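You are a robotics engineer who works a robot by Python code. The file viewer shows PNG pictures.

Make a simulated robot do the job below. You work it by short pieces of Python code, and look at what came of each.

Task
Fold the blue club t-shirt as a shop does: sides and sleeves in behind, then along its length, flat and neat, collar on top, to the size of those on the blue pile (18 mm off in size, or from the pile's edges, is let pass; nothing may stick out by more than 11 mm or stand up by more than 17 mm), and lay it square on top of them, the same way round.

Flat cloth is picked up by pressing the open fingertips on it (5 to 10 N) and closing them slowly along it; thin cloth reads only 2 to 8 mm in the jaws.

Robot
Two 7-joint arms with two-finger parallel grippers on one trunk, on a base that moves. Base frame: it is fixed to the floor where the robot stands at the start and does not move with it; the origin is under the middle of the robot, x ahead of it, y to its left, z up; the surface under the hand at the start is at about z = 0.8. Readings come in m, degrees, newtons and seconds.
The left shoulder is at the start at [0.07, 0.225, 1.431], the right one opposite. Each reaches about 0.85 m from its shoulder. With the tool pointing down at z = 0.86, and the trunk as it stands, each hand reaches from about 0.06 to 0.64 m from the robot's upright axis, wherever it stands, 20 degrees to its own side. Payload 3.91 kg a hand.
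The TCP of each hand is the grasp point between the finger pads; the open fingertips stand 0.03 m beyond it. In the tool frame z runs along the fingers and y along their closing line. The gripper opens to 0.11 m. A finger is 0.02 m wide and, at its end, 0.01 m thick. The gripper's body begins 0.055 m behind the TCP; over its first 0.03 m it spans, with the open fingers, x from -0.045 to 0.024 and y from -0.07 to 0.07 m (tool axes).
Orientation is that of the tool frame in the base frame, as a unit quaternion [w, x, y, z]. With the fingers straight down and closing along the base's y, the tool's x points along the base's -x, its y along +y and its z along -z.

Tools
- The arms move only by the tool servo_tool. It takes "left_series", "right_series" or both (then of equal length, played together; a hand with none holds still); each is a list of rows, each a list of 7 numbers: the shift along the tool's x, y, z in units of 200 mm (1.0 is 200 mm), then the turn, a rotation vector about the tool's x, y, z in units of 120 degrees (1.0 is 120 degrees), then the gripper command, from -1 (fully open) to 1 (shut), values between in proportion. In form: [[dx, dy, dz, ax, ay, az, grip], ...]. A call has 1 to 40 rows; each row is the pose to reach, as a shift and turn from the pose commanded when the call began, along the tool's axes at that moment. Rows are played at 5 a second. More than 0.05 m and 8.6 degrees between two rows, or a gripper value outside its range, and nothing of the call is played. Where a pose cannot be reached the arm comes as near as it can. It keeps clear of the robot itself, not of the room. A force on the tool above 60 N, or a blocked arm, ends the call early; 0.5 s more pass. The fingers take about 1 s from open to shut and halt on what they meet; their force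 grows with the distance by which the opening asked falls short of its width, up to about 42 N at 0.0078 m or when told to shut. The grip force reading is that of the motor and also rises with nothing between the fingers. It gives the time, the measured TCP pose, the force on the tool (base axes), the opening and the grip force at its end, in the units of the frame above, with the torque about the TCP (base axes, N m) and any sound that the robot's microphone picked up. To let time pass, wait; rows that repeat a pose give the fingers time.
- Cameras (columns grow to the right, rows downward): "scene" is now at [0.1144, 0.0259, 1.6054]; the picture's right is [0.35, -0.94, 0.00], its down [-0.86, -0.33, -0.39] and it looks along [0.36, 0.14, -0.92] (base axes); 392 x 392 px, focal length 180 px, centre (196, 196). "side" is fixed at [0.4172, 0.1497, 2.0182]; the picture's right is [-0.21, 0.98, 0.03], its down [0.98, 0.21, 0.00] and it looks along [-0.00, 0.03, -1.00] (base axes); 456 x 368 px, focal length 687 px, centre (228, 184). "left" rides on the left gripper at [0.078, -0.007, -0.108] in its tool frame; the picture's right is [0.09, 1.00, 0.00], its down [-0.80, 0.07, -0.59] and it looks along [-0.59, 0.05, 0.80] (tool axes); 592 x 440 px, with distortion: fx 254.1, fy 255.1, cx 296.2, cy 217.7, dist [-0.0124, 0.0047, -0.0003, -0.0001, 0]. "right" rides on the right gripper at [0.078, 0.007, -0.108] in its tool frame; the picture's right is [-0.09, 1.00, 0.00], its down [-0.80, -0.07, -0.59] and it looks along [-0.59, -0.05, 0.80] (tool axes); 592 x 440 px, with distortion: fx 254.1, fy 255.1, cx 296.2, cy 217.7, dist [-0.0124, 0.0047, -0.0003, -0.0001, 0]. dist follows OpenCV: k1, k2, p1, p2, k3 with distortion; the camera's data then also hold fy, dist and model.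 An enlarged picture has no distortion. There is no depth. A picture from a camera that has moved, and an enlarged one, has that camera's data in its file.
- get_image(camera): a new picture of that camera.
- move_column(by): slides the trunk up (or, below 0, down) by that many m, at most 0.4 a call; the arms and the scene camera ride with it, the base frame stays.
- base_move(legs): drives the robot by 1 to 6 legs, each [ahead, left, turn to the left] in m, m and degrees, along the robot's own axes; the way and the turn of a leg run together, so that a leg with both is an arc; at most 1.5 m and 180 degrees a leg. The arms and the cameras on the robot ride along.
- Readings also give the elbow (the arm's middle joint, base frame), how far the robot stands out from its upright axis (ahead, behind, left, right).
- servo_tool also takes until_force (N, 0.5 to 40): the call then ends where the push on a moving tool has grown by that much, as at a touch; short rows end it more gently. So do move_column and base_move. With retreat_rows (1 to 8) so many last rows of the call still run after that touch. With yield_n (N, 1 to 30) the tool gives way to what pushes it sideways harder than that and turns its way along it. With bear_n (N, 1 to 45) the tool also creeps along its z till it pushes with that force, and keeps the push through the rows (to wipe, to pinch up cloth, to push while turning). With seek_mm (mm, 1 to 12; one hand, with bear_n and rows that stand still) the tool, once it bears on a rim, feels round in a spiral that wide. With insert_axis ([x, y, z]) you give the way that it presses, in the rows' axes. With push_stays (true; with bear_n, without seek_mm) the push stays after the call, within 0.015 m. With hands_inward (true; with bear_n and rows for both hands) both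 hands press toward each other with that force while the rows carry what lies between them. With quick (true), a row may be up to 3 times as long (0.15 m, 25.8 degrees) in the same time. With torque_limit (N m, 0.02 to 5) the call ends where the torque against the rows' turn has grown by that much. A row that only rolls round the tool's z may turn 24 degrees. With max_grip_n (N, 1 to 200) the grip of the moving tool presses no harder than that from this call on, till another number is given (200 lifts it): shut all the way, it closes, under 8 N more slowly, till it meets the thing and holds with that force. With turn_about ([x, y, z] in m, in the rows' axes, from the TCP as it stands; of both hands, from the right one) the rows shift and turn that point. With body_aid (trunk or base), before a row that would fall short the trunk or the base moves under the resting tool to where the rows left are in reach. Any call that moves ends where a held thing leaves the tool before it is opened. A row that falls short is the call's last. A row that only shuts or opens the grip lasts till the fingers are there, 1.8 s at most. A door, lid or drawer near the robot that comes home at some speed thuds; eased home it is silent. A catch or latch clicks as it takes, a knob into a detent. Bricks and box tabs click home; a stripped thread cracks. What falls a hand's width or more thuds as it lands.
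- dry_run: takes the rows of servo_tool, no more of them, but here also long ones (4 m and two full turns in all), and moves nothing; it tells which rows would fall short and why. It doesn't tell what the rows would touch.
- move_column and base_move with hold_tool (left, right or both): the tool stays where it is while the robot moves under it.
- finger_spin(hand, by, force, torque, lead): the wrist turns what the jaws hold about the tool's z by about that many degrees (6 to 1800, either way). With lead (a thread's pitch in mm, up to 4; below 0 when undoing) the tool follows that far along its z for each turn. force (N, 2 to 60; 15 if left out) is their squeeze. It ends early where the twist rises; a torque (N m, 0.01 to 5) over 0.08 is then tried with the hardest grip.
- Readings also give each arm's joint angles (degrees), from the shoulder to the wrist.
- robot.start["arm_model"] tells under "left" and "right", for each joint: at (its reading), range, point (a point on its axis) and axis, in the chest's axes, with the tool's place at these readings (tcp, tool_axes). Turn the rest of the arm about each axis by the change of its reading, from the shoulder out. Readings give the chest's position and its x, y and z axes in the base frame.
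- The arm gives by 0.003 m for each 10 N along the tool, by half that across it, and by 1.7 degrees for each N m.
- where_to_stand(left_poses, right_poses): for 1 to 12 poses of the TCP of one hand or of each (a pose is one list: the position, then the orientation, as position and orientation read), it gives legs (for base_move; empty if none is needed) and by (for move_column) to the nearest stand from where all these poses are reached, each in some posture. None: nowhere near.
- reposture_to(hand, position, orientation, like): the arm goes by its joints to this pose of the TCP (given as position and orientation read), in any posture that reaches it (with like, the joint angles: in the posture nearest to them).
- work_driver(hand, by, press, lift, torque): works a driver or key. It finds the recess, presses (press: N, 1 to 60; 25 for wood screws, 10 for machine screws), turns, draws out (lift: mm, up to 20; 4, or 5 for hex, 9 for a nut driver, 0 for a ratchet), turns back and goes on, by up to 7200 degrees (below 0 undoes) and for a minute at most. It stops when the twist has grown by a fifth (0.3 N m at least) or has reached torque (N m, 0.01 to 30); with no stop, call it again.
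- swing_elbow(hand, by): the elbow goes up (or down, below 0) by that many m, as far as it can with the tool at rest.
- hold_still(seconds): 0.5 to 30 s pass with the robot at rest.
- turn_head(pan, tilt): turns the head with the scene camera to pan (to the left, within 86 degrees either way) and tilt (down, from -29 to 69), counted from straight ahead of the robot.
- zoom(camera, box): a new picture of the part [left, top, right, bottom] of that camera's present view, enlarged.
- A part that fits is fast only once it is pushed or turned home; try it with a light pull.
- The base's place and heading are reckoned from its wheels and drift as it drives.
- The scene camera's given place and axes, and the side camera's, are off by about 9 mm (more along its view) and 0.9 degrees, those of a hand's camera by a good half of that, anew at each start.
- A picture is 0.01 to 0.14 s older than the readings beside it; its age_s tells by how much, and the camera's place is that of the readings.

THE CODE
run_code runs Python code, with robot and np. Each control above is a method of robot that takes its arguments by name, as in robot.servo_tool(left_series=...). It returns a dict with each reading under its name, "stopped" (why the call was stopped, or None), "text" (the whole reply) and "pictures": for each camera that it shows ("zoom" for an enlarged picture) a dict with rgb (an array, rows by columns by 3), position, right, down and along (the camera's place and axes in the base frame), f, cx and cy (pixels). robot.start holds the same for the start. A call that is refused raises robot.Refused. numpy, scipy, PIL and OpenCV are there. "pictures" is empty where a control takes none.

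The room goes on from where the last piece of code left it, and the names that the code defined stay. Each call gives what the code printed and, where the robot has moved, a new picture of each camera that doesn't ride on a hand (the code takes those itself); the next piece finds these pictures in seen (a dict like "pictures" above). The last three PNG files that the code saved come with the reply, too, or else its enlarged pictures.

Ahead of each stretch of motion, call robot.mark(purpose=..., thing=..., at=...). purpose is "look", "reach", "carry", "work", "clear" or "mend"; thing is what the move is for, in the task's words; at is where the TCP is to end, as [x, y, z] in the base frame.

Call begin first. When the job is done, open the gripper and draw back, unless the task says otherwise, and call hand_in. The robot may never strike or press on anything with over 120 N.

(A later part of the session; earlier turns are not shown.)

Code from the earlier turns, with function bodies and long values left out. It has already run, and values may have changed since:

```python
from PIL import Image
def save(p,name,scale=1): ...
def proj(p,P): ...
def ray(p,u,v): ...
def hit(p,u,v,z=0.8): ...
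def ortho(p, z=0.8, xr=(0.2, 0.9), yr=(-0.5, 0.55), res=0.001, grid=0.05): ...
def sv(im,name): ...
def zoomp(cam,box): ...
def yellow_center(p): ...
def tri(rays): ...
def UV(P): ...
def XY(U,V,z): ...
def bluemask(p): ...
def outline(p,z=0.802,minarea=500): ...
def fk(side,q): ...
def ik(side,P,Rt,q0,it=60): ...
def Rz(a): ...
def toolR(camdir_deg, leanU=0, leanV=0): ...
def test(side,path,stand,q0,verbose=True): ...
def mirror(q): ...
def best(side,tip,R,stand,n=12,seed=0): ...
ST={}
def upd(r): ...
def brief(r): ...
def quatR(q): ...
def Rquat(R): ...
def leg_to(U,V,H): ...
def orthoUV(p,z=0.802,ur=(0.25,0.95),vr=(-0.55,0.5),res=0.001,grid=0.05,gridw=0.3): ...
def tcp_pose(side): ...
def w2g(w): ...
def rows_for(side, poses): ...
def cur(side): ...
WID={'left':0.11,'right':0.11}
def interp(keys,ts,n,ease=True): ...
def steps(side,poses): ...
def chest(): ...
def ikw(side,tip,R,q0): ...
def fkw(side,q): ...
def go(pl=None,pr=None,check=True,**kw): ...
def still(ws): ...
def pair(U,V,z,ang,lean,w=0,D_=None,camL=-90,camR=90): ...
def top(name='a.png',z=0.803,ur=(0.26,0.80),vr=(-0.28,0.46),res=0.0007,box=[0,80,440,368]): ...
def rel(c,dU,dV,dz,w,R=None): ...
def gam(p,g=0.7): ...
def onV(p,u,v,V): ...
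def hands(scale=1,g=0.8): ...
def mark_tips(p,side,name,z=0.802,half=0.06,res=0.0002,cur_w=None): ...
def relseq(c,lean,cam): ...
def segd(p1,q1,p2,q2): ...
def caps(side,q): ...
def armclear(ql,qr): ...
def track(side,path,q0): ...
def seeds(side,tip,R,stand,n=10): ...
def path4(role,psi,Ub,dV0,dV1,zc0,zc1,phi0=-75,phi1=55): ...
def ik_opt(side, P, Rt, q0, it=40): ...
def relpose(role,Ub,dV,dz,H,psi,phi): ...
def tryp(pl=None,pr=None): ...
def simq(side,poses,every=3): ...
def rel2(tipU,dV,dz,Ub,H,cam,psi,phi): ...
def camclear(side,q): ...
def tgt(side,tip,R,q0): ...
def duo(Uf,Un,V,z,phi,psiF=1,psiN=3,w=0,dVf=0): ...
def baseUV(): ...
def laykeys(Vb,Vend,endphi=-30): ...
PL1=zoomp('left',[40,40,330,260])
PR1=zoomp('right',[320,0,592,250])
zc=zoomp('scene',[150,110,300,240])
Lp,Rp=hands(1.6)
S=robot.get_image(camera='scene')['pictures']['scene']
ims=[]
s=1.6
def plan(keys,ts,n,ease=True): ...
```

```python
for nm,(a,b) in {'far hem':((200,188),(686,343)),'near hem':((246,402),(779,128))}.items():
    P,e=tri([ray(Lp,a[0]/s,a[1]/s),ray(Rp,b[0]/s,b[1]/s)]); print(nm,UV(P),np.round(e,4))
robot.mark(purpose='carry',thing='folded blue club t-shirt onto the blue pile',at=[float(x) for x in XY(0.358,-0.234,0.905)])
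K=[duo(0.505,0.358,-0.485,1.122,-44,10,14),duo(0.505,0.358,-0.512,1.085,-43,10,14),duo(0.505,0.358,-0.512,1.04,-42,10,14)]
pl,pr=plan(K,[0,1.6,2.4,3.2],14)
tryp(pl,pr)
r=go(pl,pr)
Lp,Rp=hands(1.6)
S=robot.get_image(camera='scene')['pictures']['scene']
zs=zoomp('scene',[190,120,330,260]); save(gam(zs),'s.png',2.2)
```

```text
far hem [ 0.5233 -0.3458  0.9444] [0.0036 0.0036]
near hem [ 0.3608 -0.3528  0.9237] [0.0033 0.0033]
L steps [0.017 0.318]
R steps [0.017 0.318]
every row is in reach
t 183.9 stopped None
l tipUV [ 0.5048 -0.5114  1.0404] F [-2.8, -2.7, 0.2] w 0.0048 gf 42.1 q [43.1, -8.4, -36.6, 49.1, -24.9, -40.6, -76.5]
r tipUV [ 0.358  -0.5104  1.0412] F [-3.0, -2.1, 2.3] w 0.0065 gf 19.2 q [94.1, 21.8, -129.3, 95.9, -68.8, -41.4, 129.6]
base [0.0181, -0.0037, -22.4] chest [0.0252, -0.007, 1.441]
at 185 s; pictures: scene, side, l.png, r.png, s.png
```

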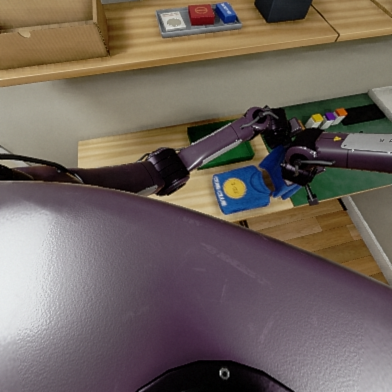

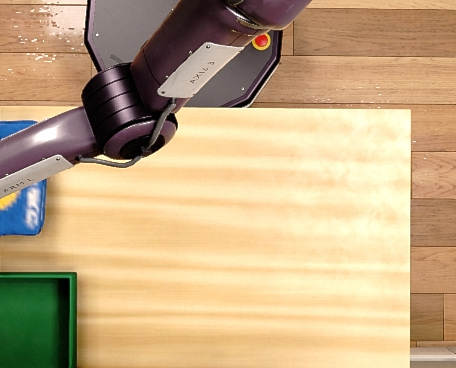

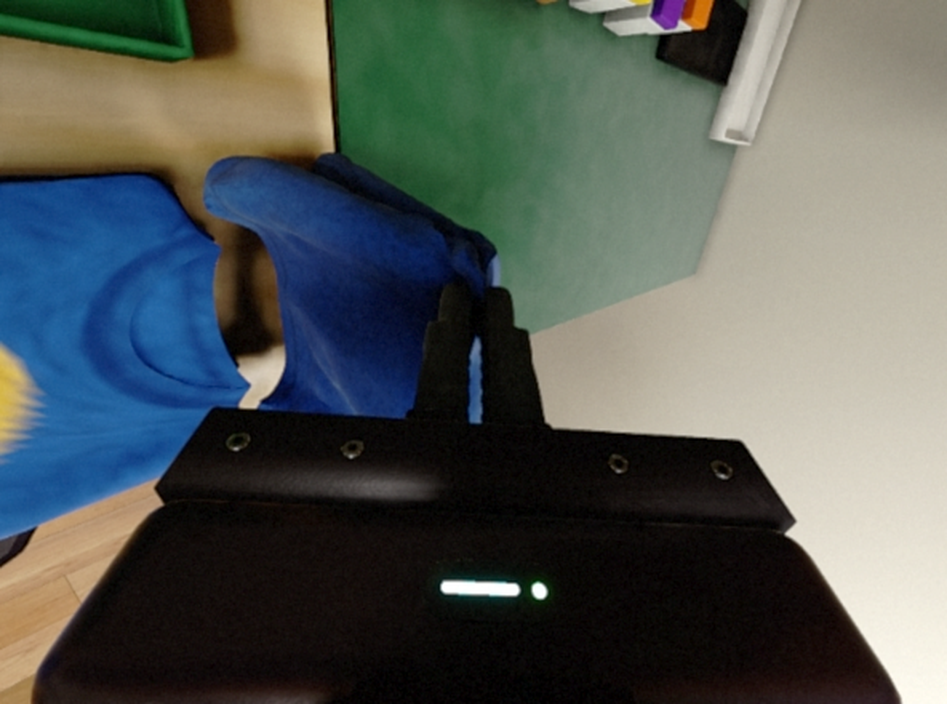

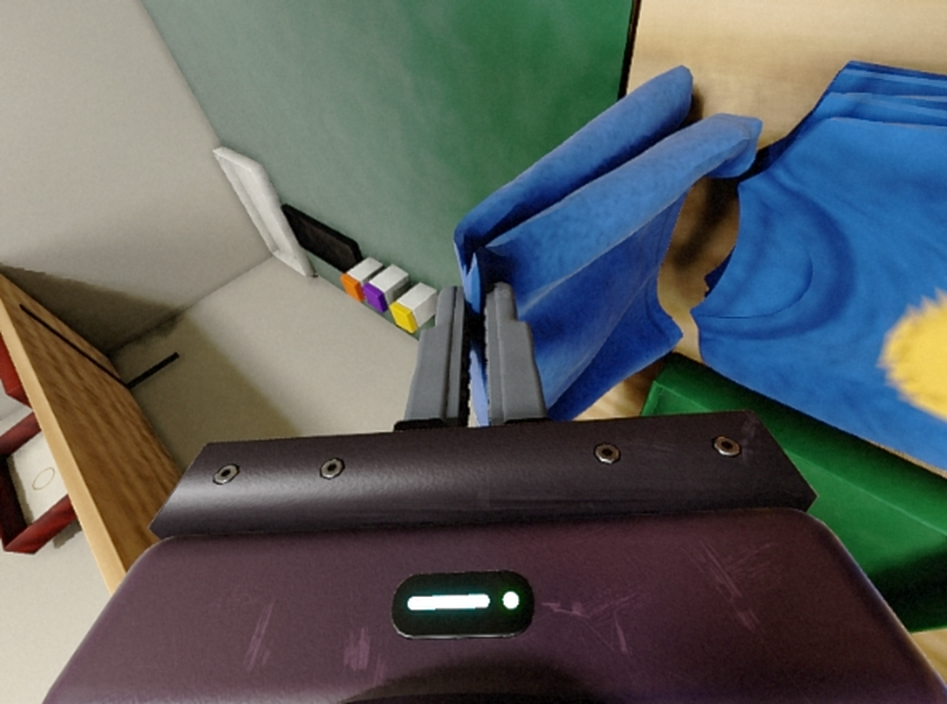

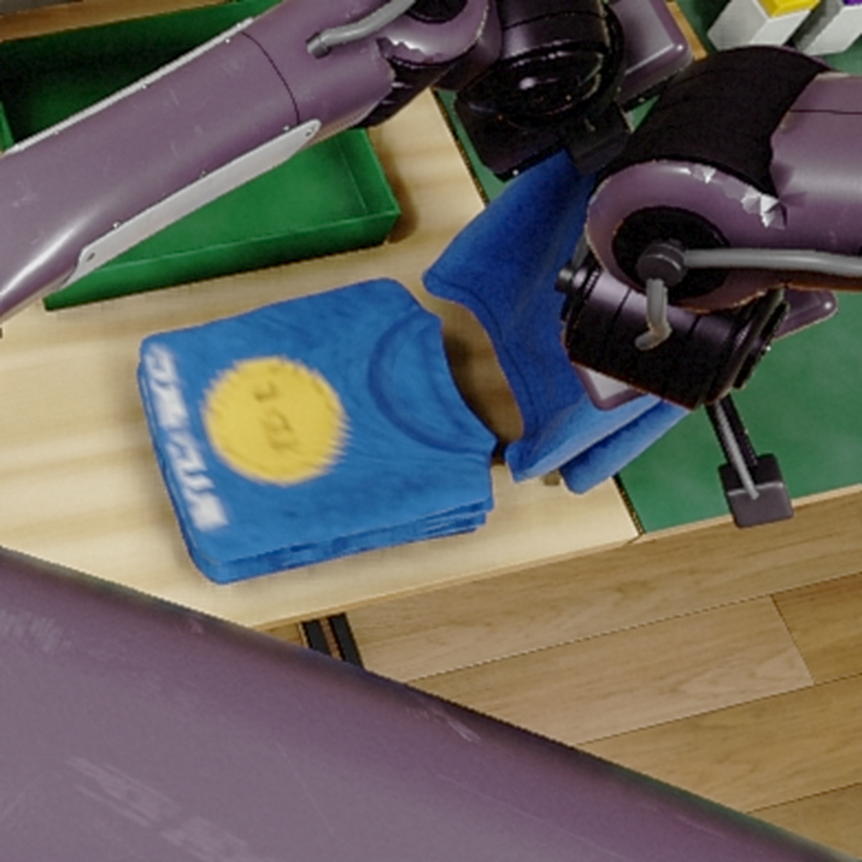

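```python
s=1.6
for nm,(a,b) in {'far hem':((206,195),(683,337)),'pile far collar tip':((219,247),(693,314)),'pile near collar tip':((251,386),(739,184)),'pile far shoulder':((155,175),(702,360)),}.items():
    P,e=tri([ray(Lp,a[0]/s,a[1]/s),ray(Rp,b[0]/s,b[1]/s)]); print(nm,UV(P),np.round(e,4))
PL2,PR2,zs2=Lp,Rp,zs
for i,p in enumerate((Lp,Rp,zs)):
    im=orthoUV(gam(p),z=0.86,ur=(0.30,0.58),vr=(-0.52,-0.20),res=0.0005,grid=0.02)
    Image.fromarray(np.asarray(im).astype(np.uint8)).resize((960,840)).save(f'o{i}.png')
```

```text
far hem [ 0.5184 -0.4628  0.8552] [0.0033 0.0033]
pile far collar tip [ 0.4885 -0.4633  0.8584] [0.0037 0.0037]
pile near collar tip [ 0.3851 -0.469   0.8557] [0.0021 0.0021]
pile far shoulder [ 0.5292 -0.4409  0.8588] [0.0024 0.0024]
at 185 s; pictures: o0.png, o1.png, o2.png
```

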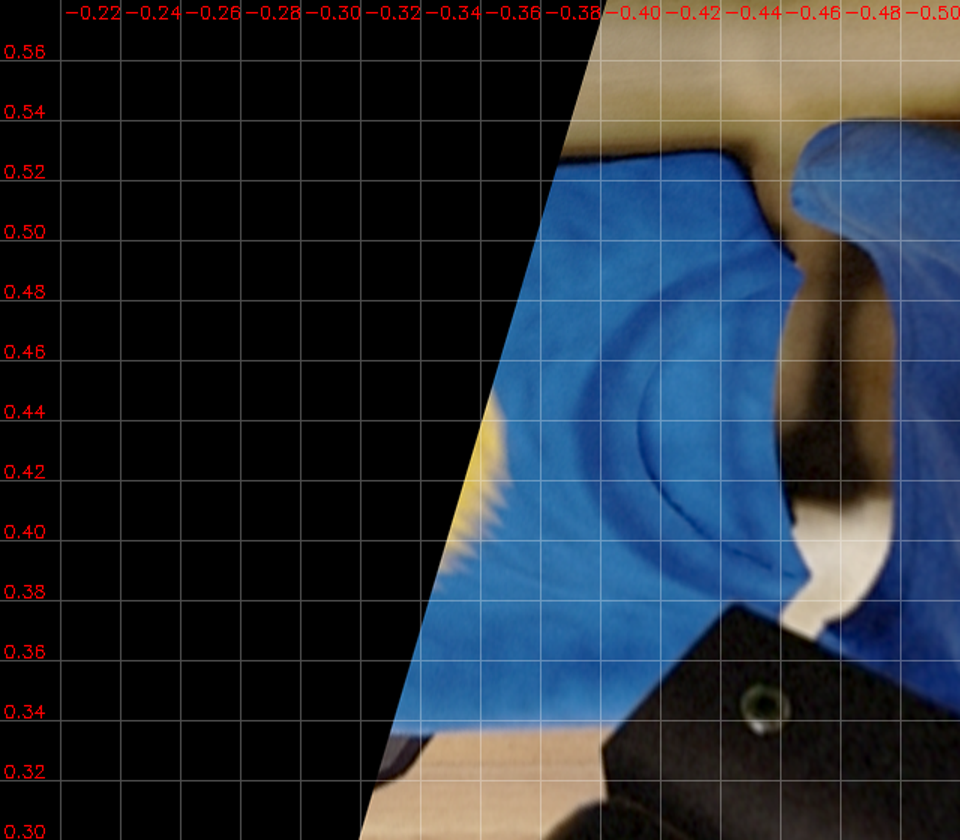

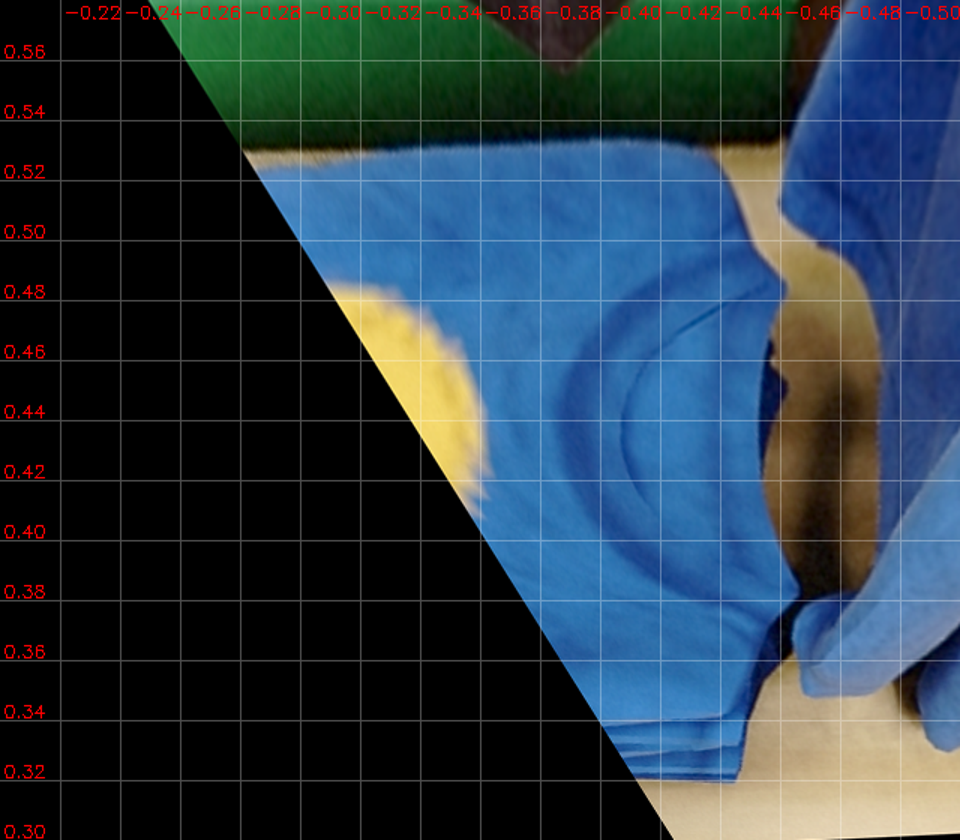

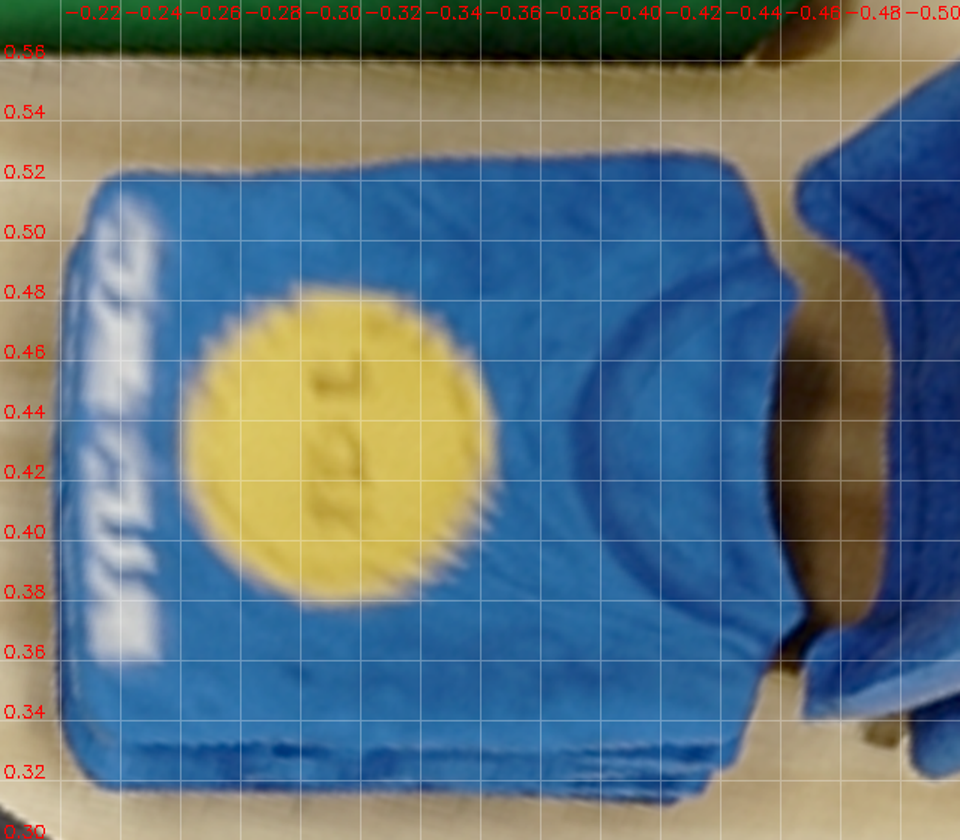

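```python
K=[duo(0.506,0.359,-0.503,1.025,-42,10,14),duo(0.507,0.360,-0.47,1.021,-41,10,14),duo(0.507,0.360,-0.425,1.018,-40,9,13),duo(0.507,0.360,-0.385,0.995,-38,8,11)]
pl,pr=plan(K,[0,0.6,1.5,2.6,3.8],16)
tryp(pl,pr)
r=go(pl,pr)
Lp,Rp=hands(1.6)
zs=zoomp('scene',[190,120,330,260]); save(gam(zs),'s.png',2.2)
```

```text
L steps [0.011 0.492]
R steps [0.011 0.622]
every row is in reach
t 188.8 stopped None
l tipUV [ 0.5076 -0.3841  0.9954] F [-3.5, -0.1, 0.0] w 0.0048 gf 41.8 q [27.3, 7.2, -32.0, 73.3, -37.3, -45.5, -71.1]
r tipUV [ 0.3601 -0.3855  0.9948] F [-2.4, -0.9, 2.8] w 0.0065 gf 19.2 q [83.5, 5.3, -123.6, 89.9, -81.6, -38.4, 146.7]
base [0.0181, -0.0037, -22.4] chest [0.0251, -0.0052, 1.4401]
at 189 s; pictures: scene, side, l.png, r.png, s.png
```

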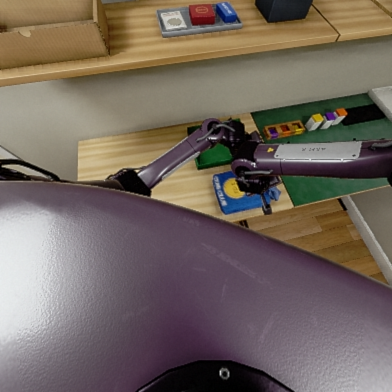

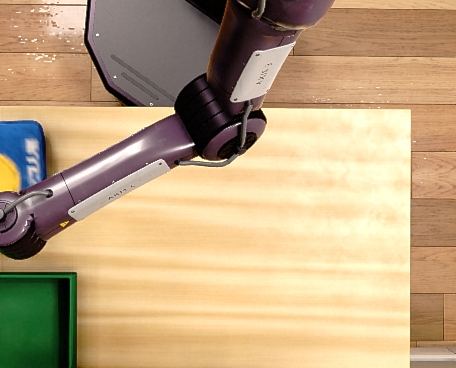

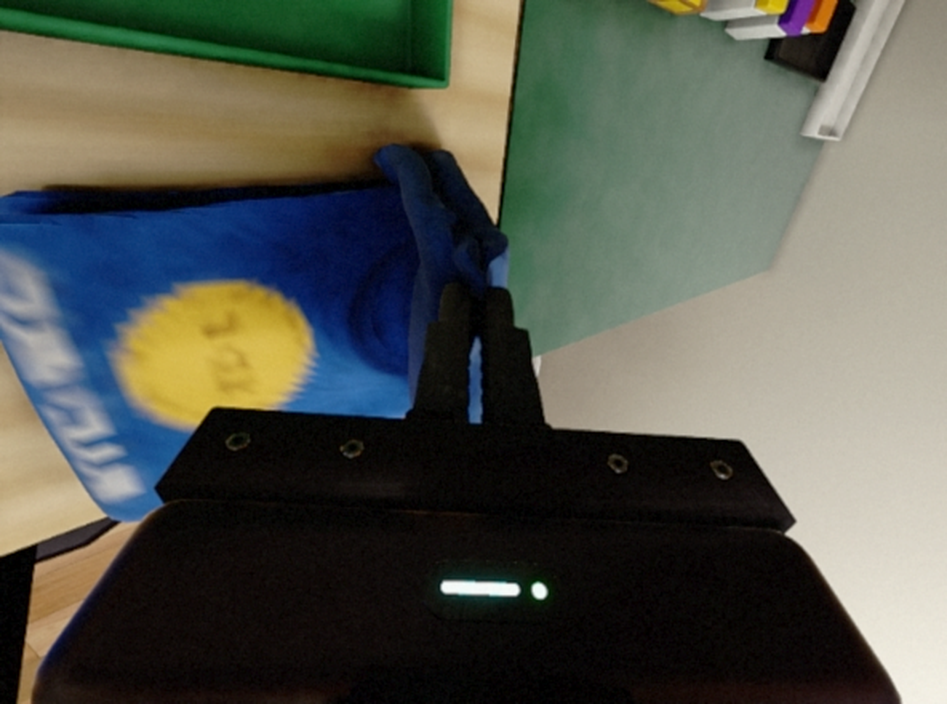

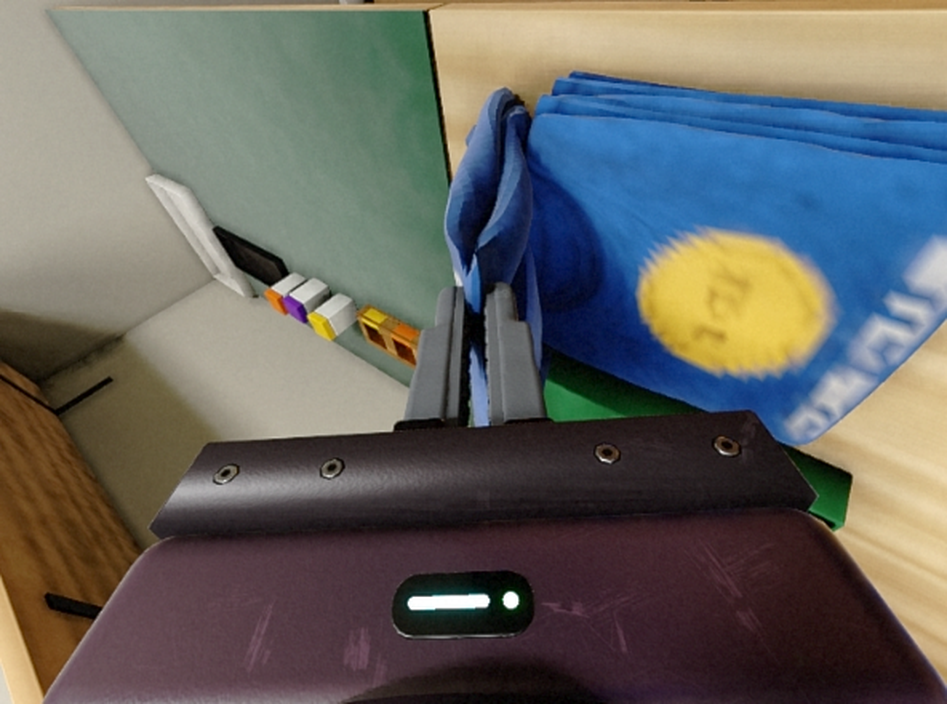

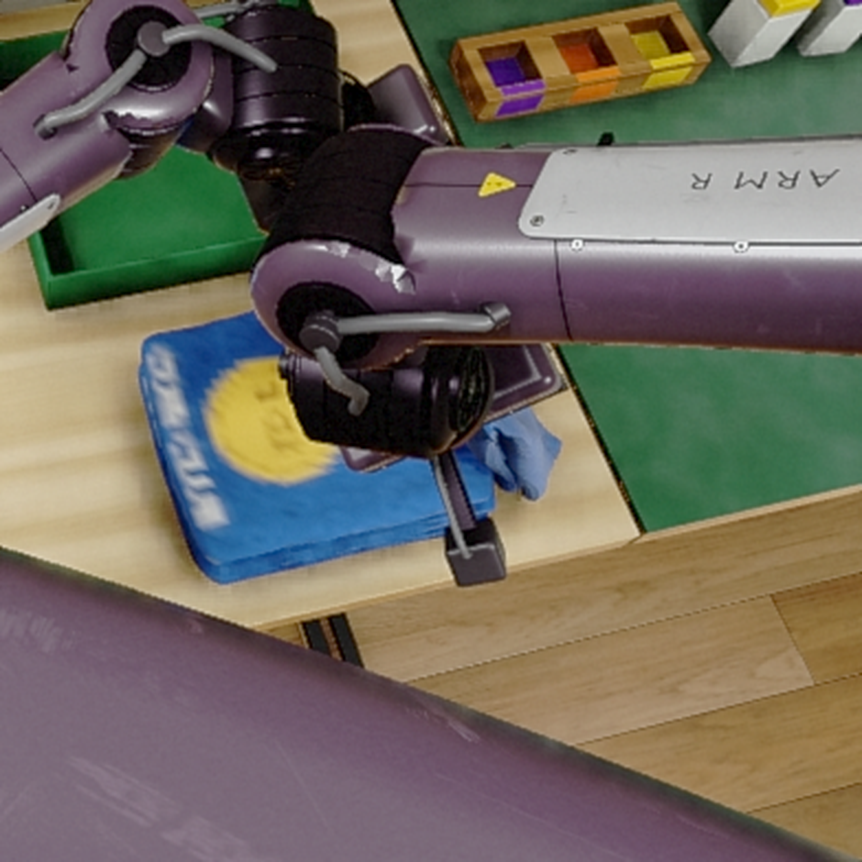

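```python
zl=zoomp('left',[190,70,350,230]); zr=zoomp('right',[240,40,400,200])
print(UV(np.array(Lp['position'])),UV(np.array(Rp['position'])))
save(gam(zl,0.55),'l.png',1.9); save(gam(zr,0.8),'r.png',1.9)
for z in (0.82,0.86,0.9):
    print(z,'far hem',UV(hit(Lp,385/1.6,148/1.6,z)),'far top',UV(hit(Lp,447/1.6,151/1.6,z)),'near',UV(hit(Rp,505/1.6,88/1.6,z)),'near scene',UV(hit(zs,535/2.2,498/2.2,z)))
```

```text
[ 0.5656 -0.2881  1.1079] [ 0.2567 -0.3057  1.0863]
0.82 far hem [ 0.5474 -0.4399  0.82  ] far top [ 0.5475 -0.4937  0.82  ] near [ 0.3446 -0.49    0.82  ] near scene [ 0.3364 -0.498   0.82  ]
0.86 far hem [ 0.5499 -0.4188  0.86  ] far top [ 0.55   -0.4651  0.86  ] near [ 0.3314 -0.4623  0.86  ] near scene [ 0.3258 -0.4756  0.86  ]
0.9 far hem [ 0.5525 -0.3977  0.9   ] far top [ 0.5526 -0.4366  0.9   ] near [ 0.3182 -0.4347  0.9   ] near scene [ 0.3153 -0.4533  0.9   ]
at 189 s; pictures: l.png, r.png
```

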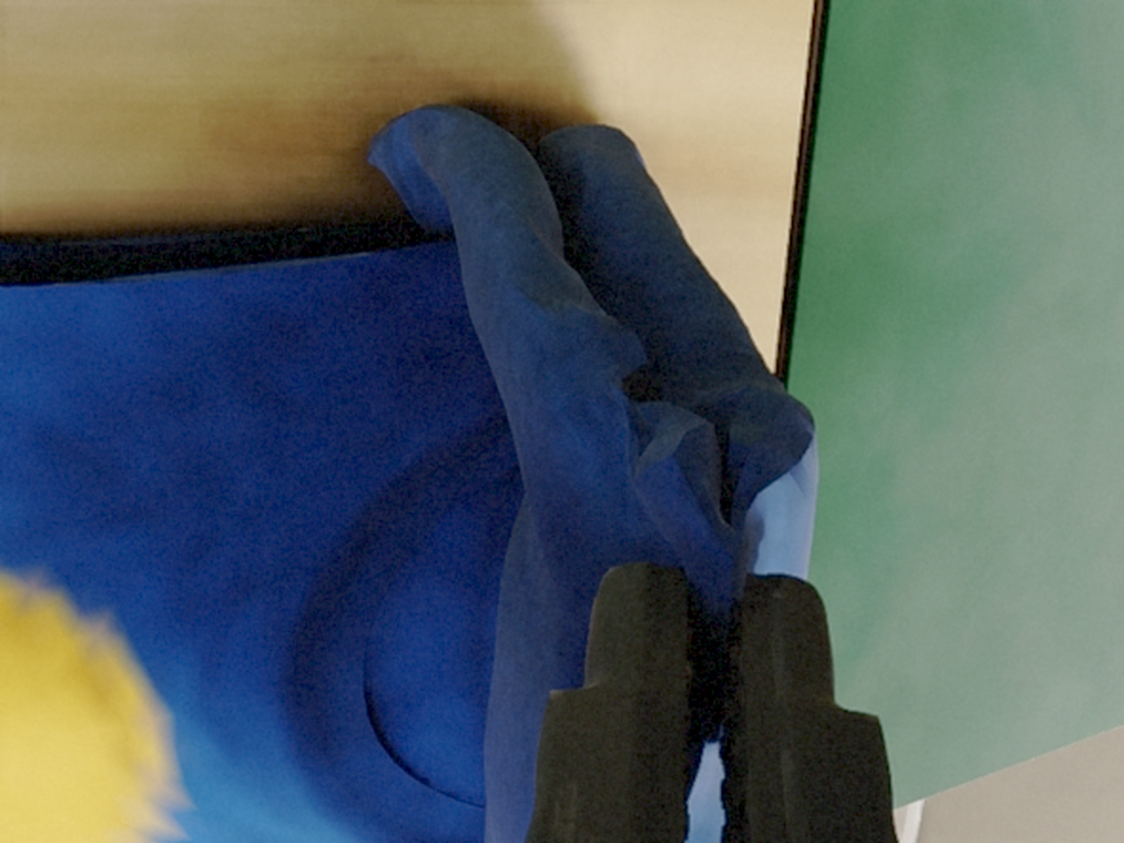

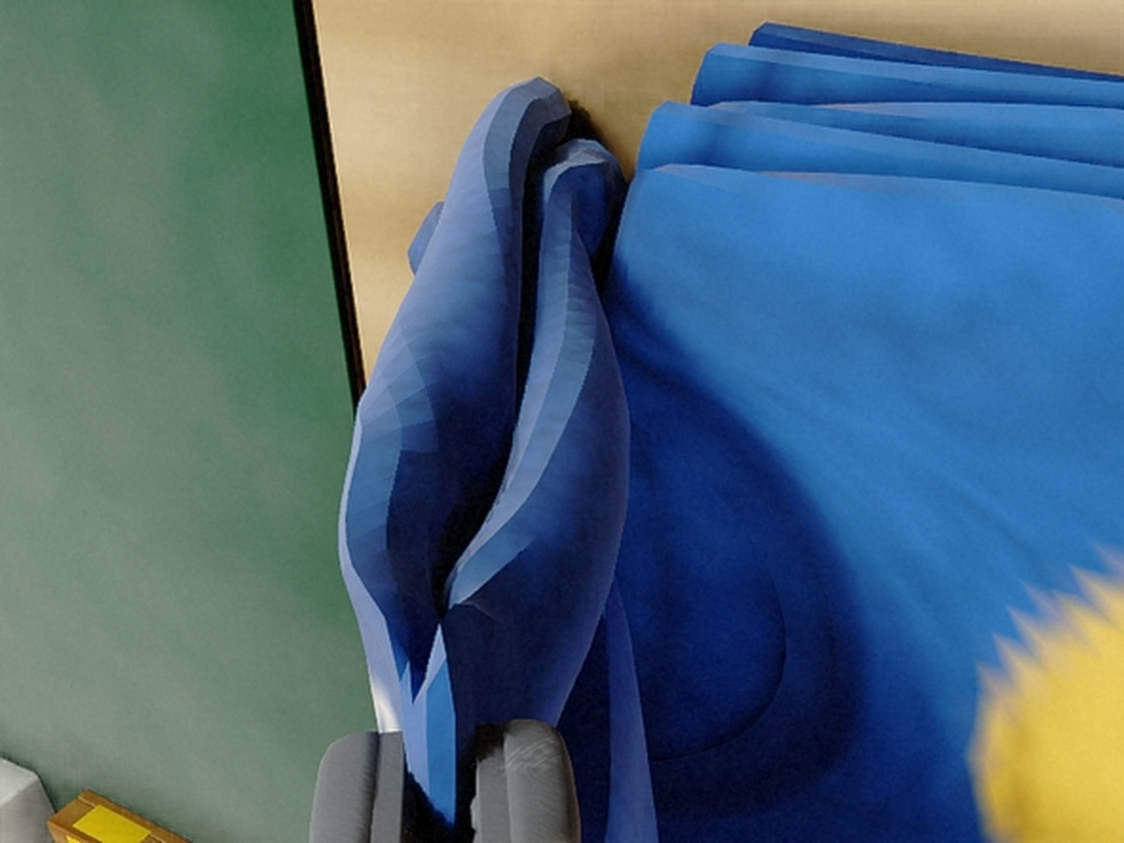

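```python
K=[duo(0.501,0.354,-0.340,0.958,-35,6,9,dVf=-0.004),duo(0.500,0.353,-0.295,0.918,-32,4,7,dVf=-0.005),duo(0.501,0.354,-0.256,0.888,-30,2,5,dVf=-0.005)]
pl,pr=plan(K,[0,1,2,2.9],16)
tryp(pl,pr)
r=go(pl,pr)
Lp,Rp=hands(1.6)
zs=zoomp('scene',[190,120,330,260]); save(gam(zs),'s.png',2.2)
```

```text
L steps [0.012 0.727]
R steps [0.012 0.74 ]
every row is in reach
t 192.7 stopped None
l tipUV [ 0.5007 -0.2604  0.8879] F [0.1, -2.7, -0.2] w 0.0048 gf 42.5 q [17.8, 16.9, -28.5, 72.3, -44.8, -38.6, -73.6]
r tipUV [ 0.3548 -0.2551  0.8881] F [-0.9, -1.5, 1.4] w 0.0065 gf 19.3 q [66.2, -12.5, -124.1, 65.8, -76.8, -33.4, 144.7]
base [0.0181, -0.0038, -22.4] chest [0.0249, -0.0037, 1.4391]
at 193 s; pictures: scene, side, l.png, r.png, s.png
```

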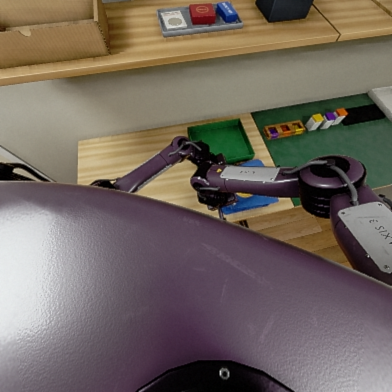

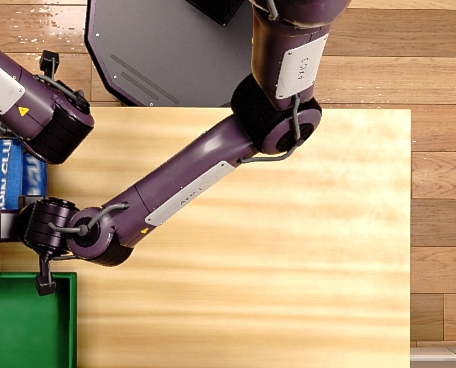

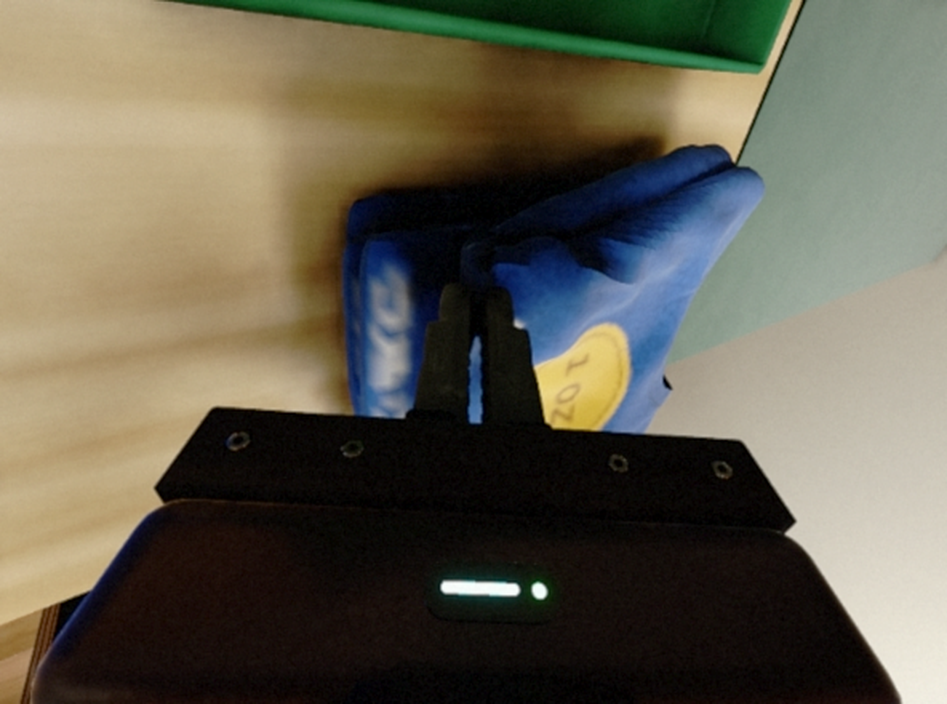

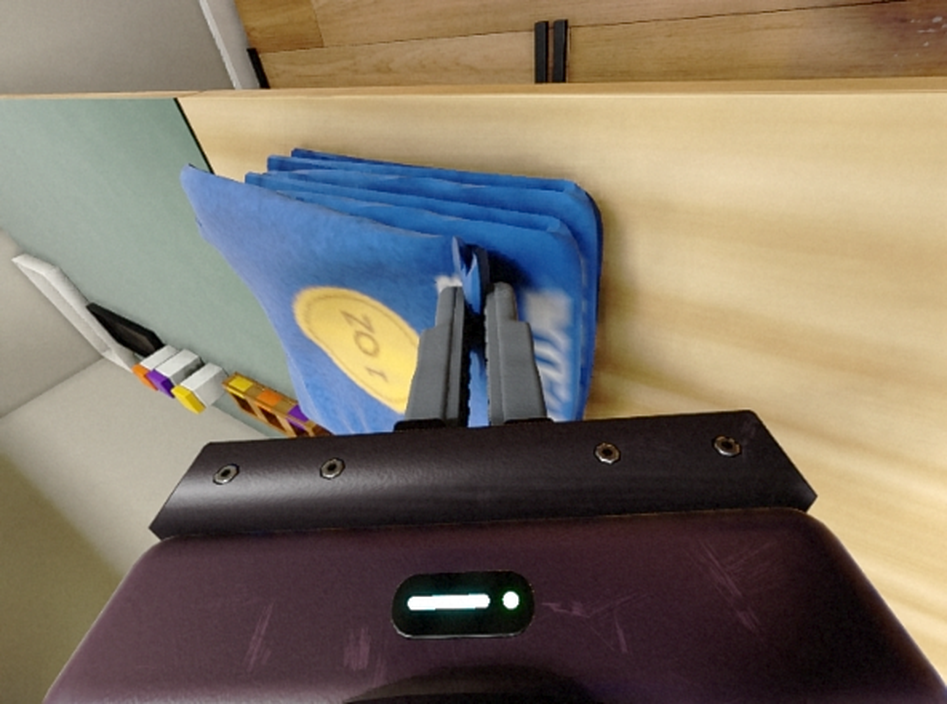

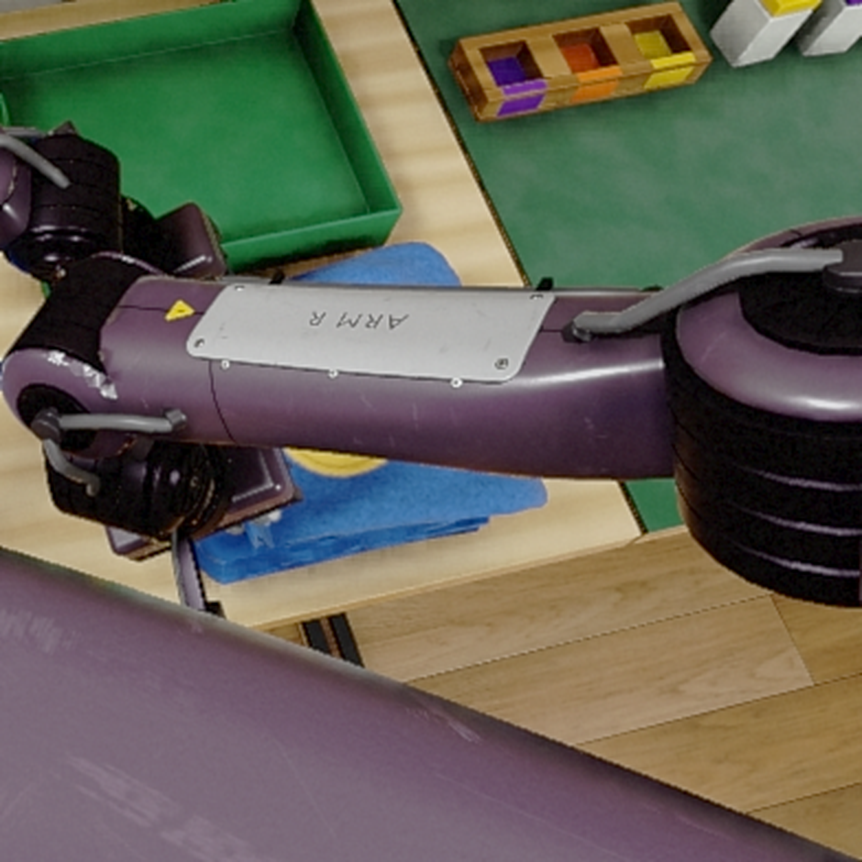

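```python
zl=zoomp('left',[270,70,490,290]); zr=zoomp('right',[100,70,320,290])
save(gam(zl,0.55),'l.png',1.9); save(gam(zr,0.8),'r.png',1.9)
ims=[]
for i,p in enumerate((zl,zr,zs)):
    ims.append(np.asarray(orthoUV(gam(p),z=0.875,ur=(0.30,0.58),vr=(-0.52,-0.20),res=0.0006,grid=0.02)))
Image.fromarray(np.hstack(ims).astype(np.uint8)).save('o.png')
print(UV(np.array(Lp['position'])),UV(np.array(Rp['position'])),UV(np.array(zs['position'])))
P,e=tri([ray(Rp,188/1.6,166/1.6),ray(zs,547/2.2,502/2.2)]); print('near shoulder',UV(P),e)
P,e=tri([ray(Lp,755/1.6,172/1.6),ray(zs,430/2.2,245/2.2)]); print('far shoulder',UV(P),e)
```

```text
[ 0.5745 -0.184   1.0063] [ 0.2647 -0.184   0.9987] [ 0.1269 -0.0523  1.6138]
near shoulder [ 0.3276 -0.4837  0.8556] [np.float64(0.00558877843205346), np.float64(0.0055887784320535535)]
far shoulder [ 0.5399 -0.4728  0.869 ] [np.float64(0.00410302032535439), np.float64(0.00410302032535441)]
at 193 s; pictures: l.png, r.png, o.png
```

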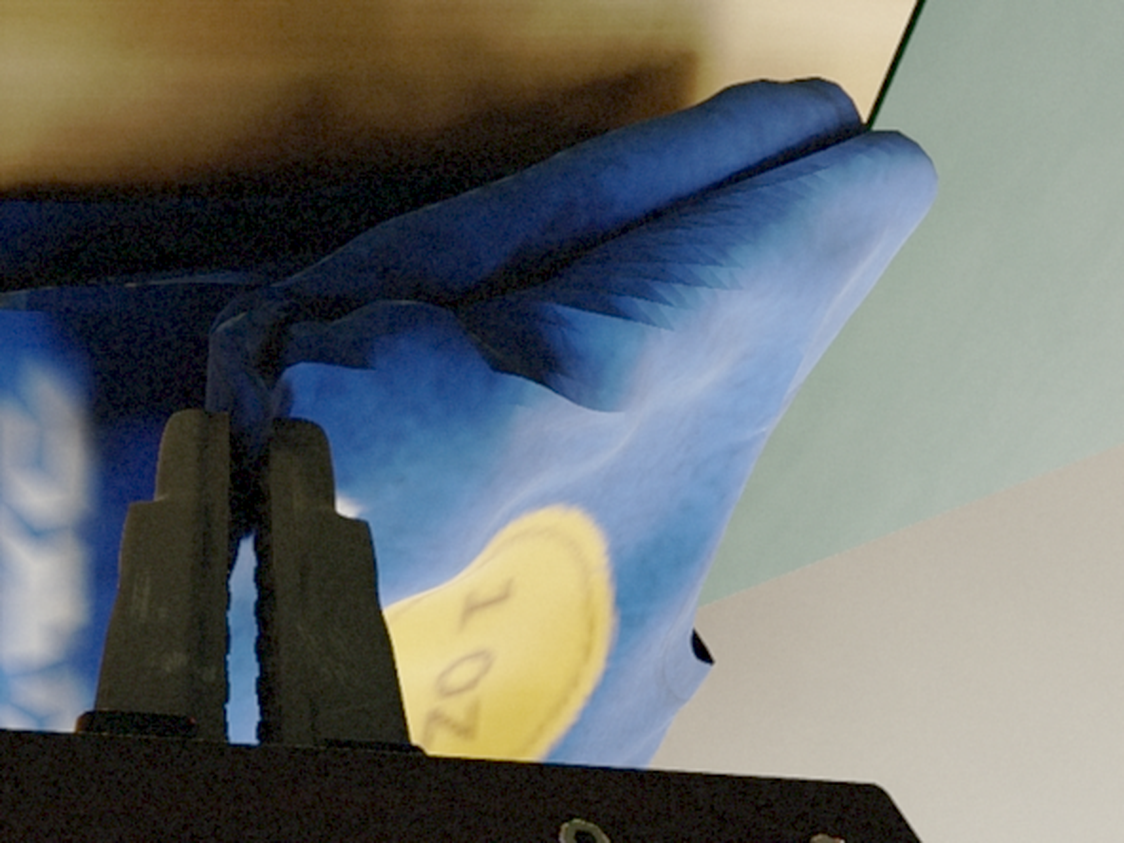

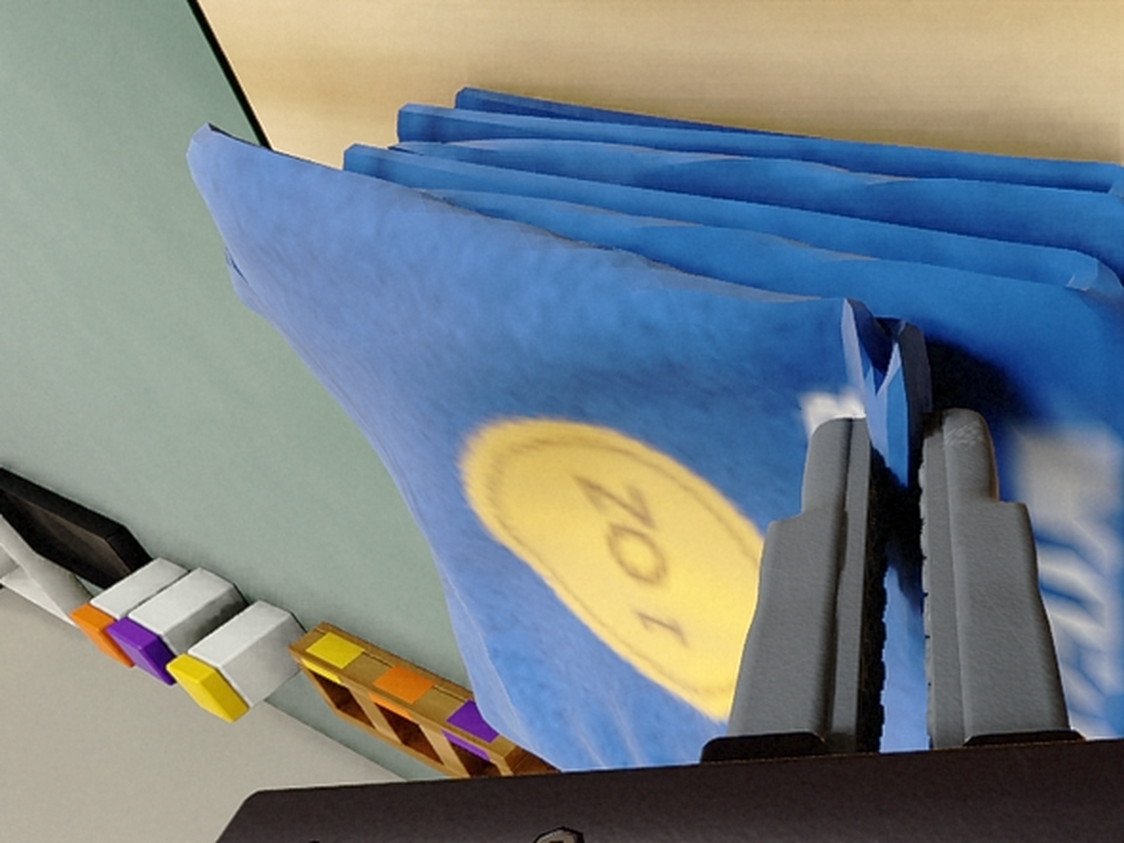

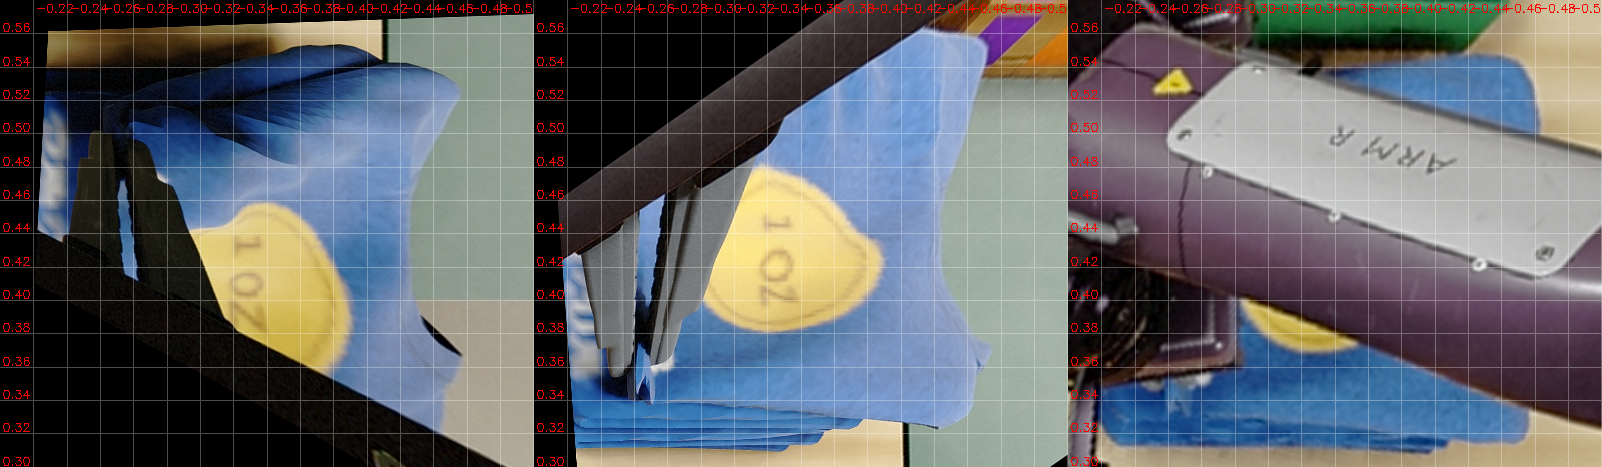

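```python
s=1.9
for nm,(a,b) in {'far shoulder':((936,178),(485,715)),'near collar tip':((713,660),(243,305)),'logo 1':((488,595),(660,628)),'logo O':((472,665),(635,555))}.items():
    P,e=tri([ray(zl,a[0]/s,a[1]/s),ray(zr,b[0]/s,b[1]/s)]); print(nm,UV(P),np.round(e,4))
for z in (0.86,0.87,0.88,0.89):
    print(z,'R near sh',UV(hit(zr,207/s,124/s,z)),'S near',UV(hit(zs,547/2.2,502/2.2,z)),'L far top',UV(hit(zl,885/s,130/s,z)),'L hem',UV(hit(zl,790/s,78/s,z)),'S far',UV(hit(zs,410/2.2,242/2.2,z)))
z2=zoomp('scene',[235,150,295,210]); save(gam(z2),'s.png',2.2)
```

```text
far shoulder [ 0.5333 -0.4548  0.8818] [0.0007 0.0007]
near collar tip [ 0.3721 -0.4709  0.8765] [0. 0.]
logo 1 [ 0.4411 -0.3413  0.8794] [0.0005 0.0005]
logo O [ 0.4174 -0.3435  0.8783] [0.001 0.001]
0.86 R near sh [ 0.3299 -0.4742  0.86  ] S near [ 0.3208 -0.4815  0.86  ] L far top [ 0.5392 -0.4669  0.86  ] L hem [ 0.5511 -0.418   0.86  ] S far [ 0.5557 -0.4663  0.86  ]
0.87 R near sh [ 0.3252 -0.4533  0.87  ] S near [ 0.3182 -0.4758  0.87  ] L far top [ 0.5416 -0.4476  0.87  ] L hem [ 0.5527 -0.402   0.87  ] S far [ 0.5501 -0.4608  0.87  ]
0.88 R near sh [ 0.3205 -0.4323  0.88  ] S near [ 0.3156 -0.4701  0.88  ] L far top [ 0.544  -0.4283  0.88  ] L hem [ 0.5543 -0.386   0.88  ] S far [ 0.5444 -0.4553  0.88  ]
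0.89 R near sh [ 0.3158 -0.4114  0.89  ] S near [ 0.3131 -0.4644  0.89  ] L far top [ 0.5464 -0.4089  0.89  ] L hem [ 0.5559 -0.37    0.89  ] S far [ 0.5387 -0.4498  0.89  ]
at 193 s; pictures: s.png
```

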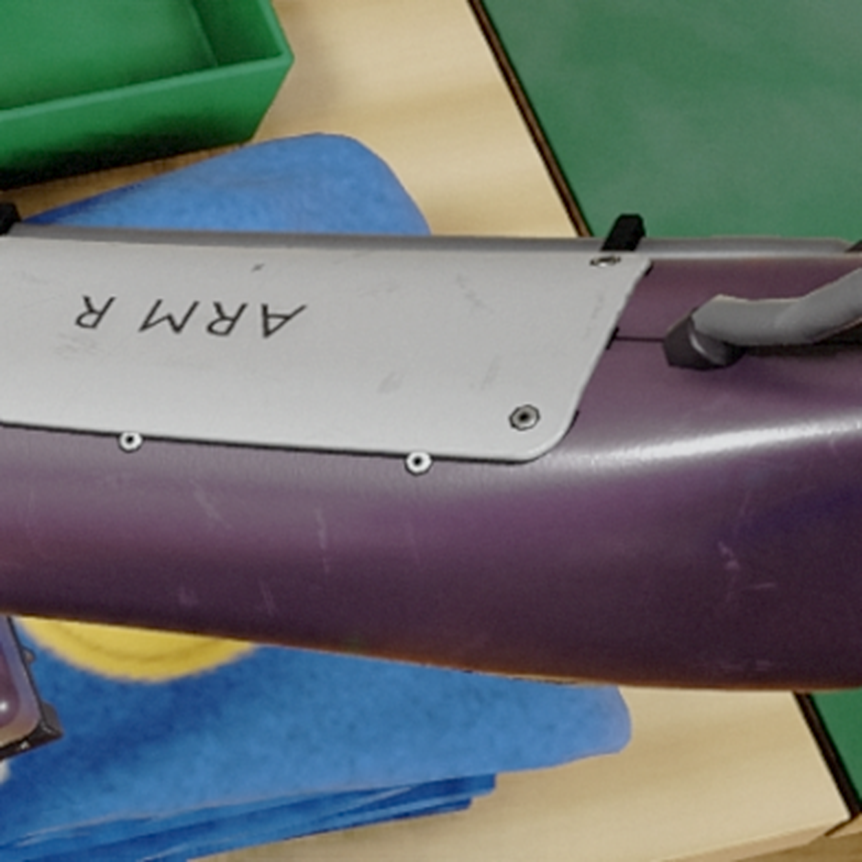

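```python
def duo2(Uc,V,z,phi,psiF,psiN,off=0.0,ang=0,w=0,half=0.0735):
    # off: far hand leads toward the trailing end by off, along the cloth (ang: 0 = hanging, 90 = lying toward -V)
    a=np.radians(ang); dV=-off*np.sin(a); dz=-off*np.cos(a)
    return ((XY(Uc+half,V+dV/2,z+dz/2),toolR(0,psiF,phi),w),(XY(Uc-half,V-dV/2,z-dz/2),toolR(180,psiN,phi),w))
K=[duo2(0.4275,-0.300,0.932,-33,4,7,0.005,60),duo2(0.4275,-0.36,1.003,-38,8,11,0.005,30),duo2(0.4275,-0.42,1.078,-42,10,14,0.006,10),duo2(0.4275,-0.472,1.122,-44,10,14,0.006,0),duo2(0.4275,-0.513,1.105,-43,10,14,0.006,0),duo2(0.4275,-0.518,1.062,-42,10,14,0.006,0)]
pl,pr=plan(K,[0,0.65,1.6,2.55,3.3,3.85,4.35],26)
if tryp(pl,pr):
    robot.mark(purpose='mend',thing='folded blue club t-shirt: lift it to let the far side fold close',at=[float(x) for x in pr[-1][0]-0.03*pr[-1][1][:,2]])
    r=go(pl,pr)
    Lp,Rp=hands(1.6)
    zs=zoomp('scene',[190,120,330,260]); save(gam(zs),'s.png',2.2)
```

```text
L steps [0.019 1.252]
R steps [0.019 1.252]
every row is in reach
t 199.1 stopped None
l tipUV [ 0.5012 -0.5189  1.0592] F [-1.3, -1.2, 1.2] w 0.0044 gf 41.9 q [45.3, -8.6, -38.1, 49.7, -26.9, -42.1, -72.5]
r tipUV [ 0.3527 -0.518   1.0646] F [-1.4, -0.2, 2.0] w 0.0065 gf 18.4 q [98.9, 23.4, -130.9, 99.7, -69.1, -39.1, 130.4]
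base [0.0181, -0.0037, -22.4] chest [0.0252, -0.0069, 1.4412]
at 200 s; pictures: scene, side, l.png, r.png, s.png
```

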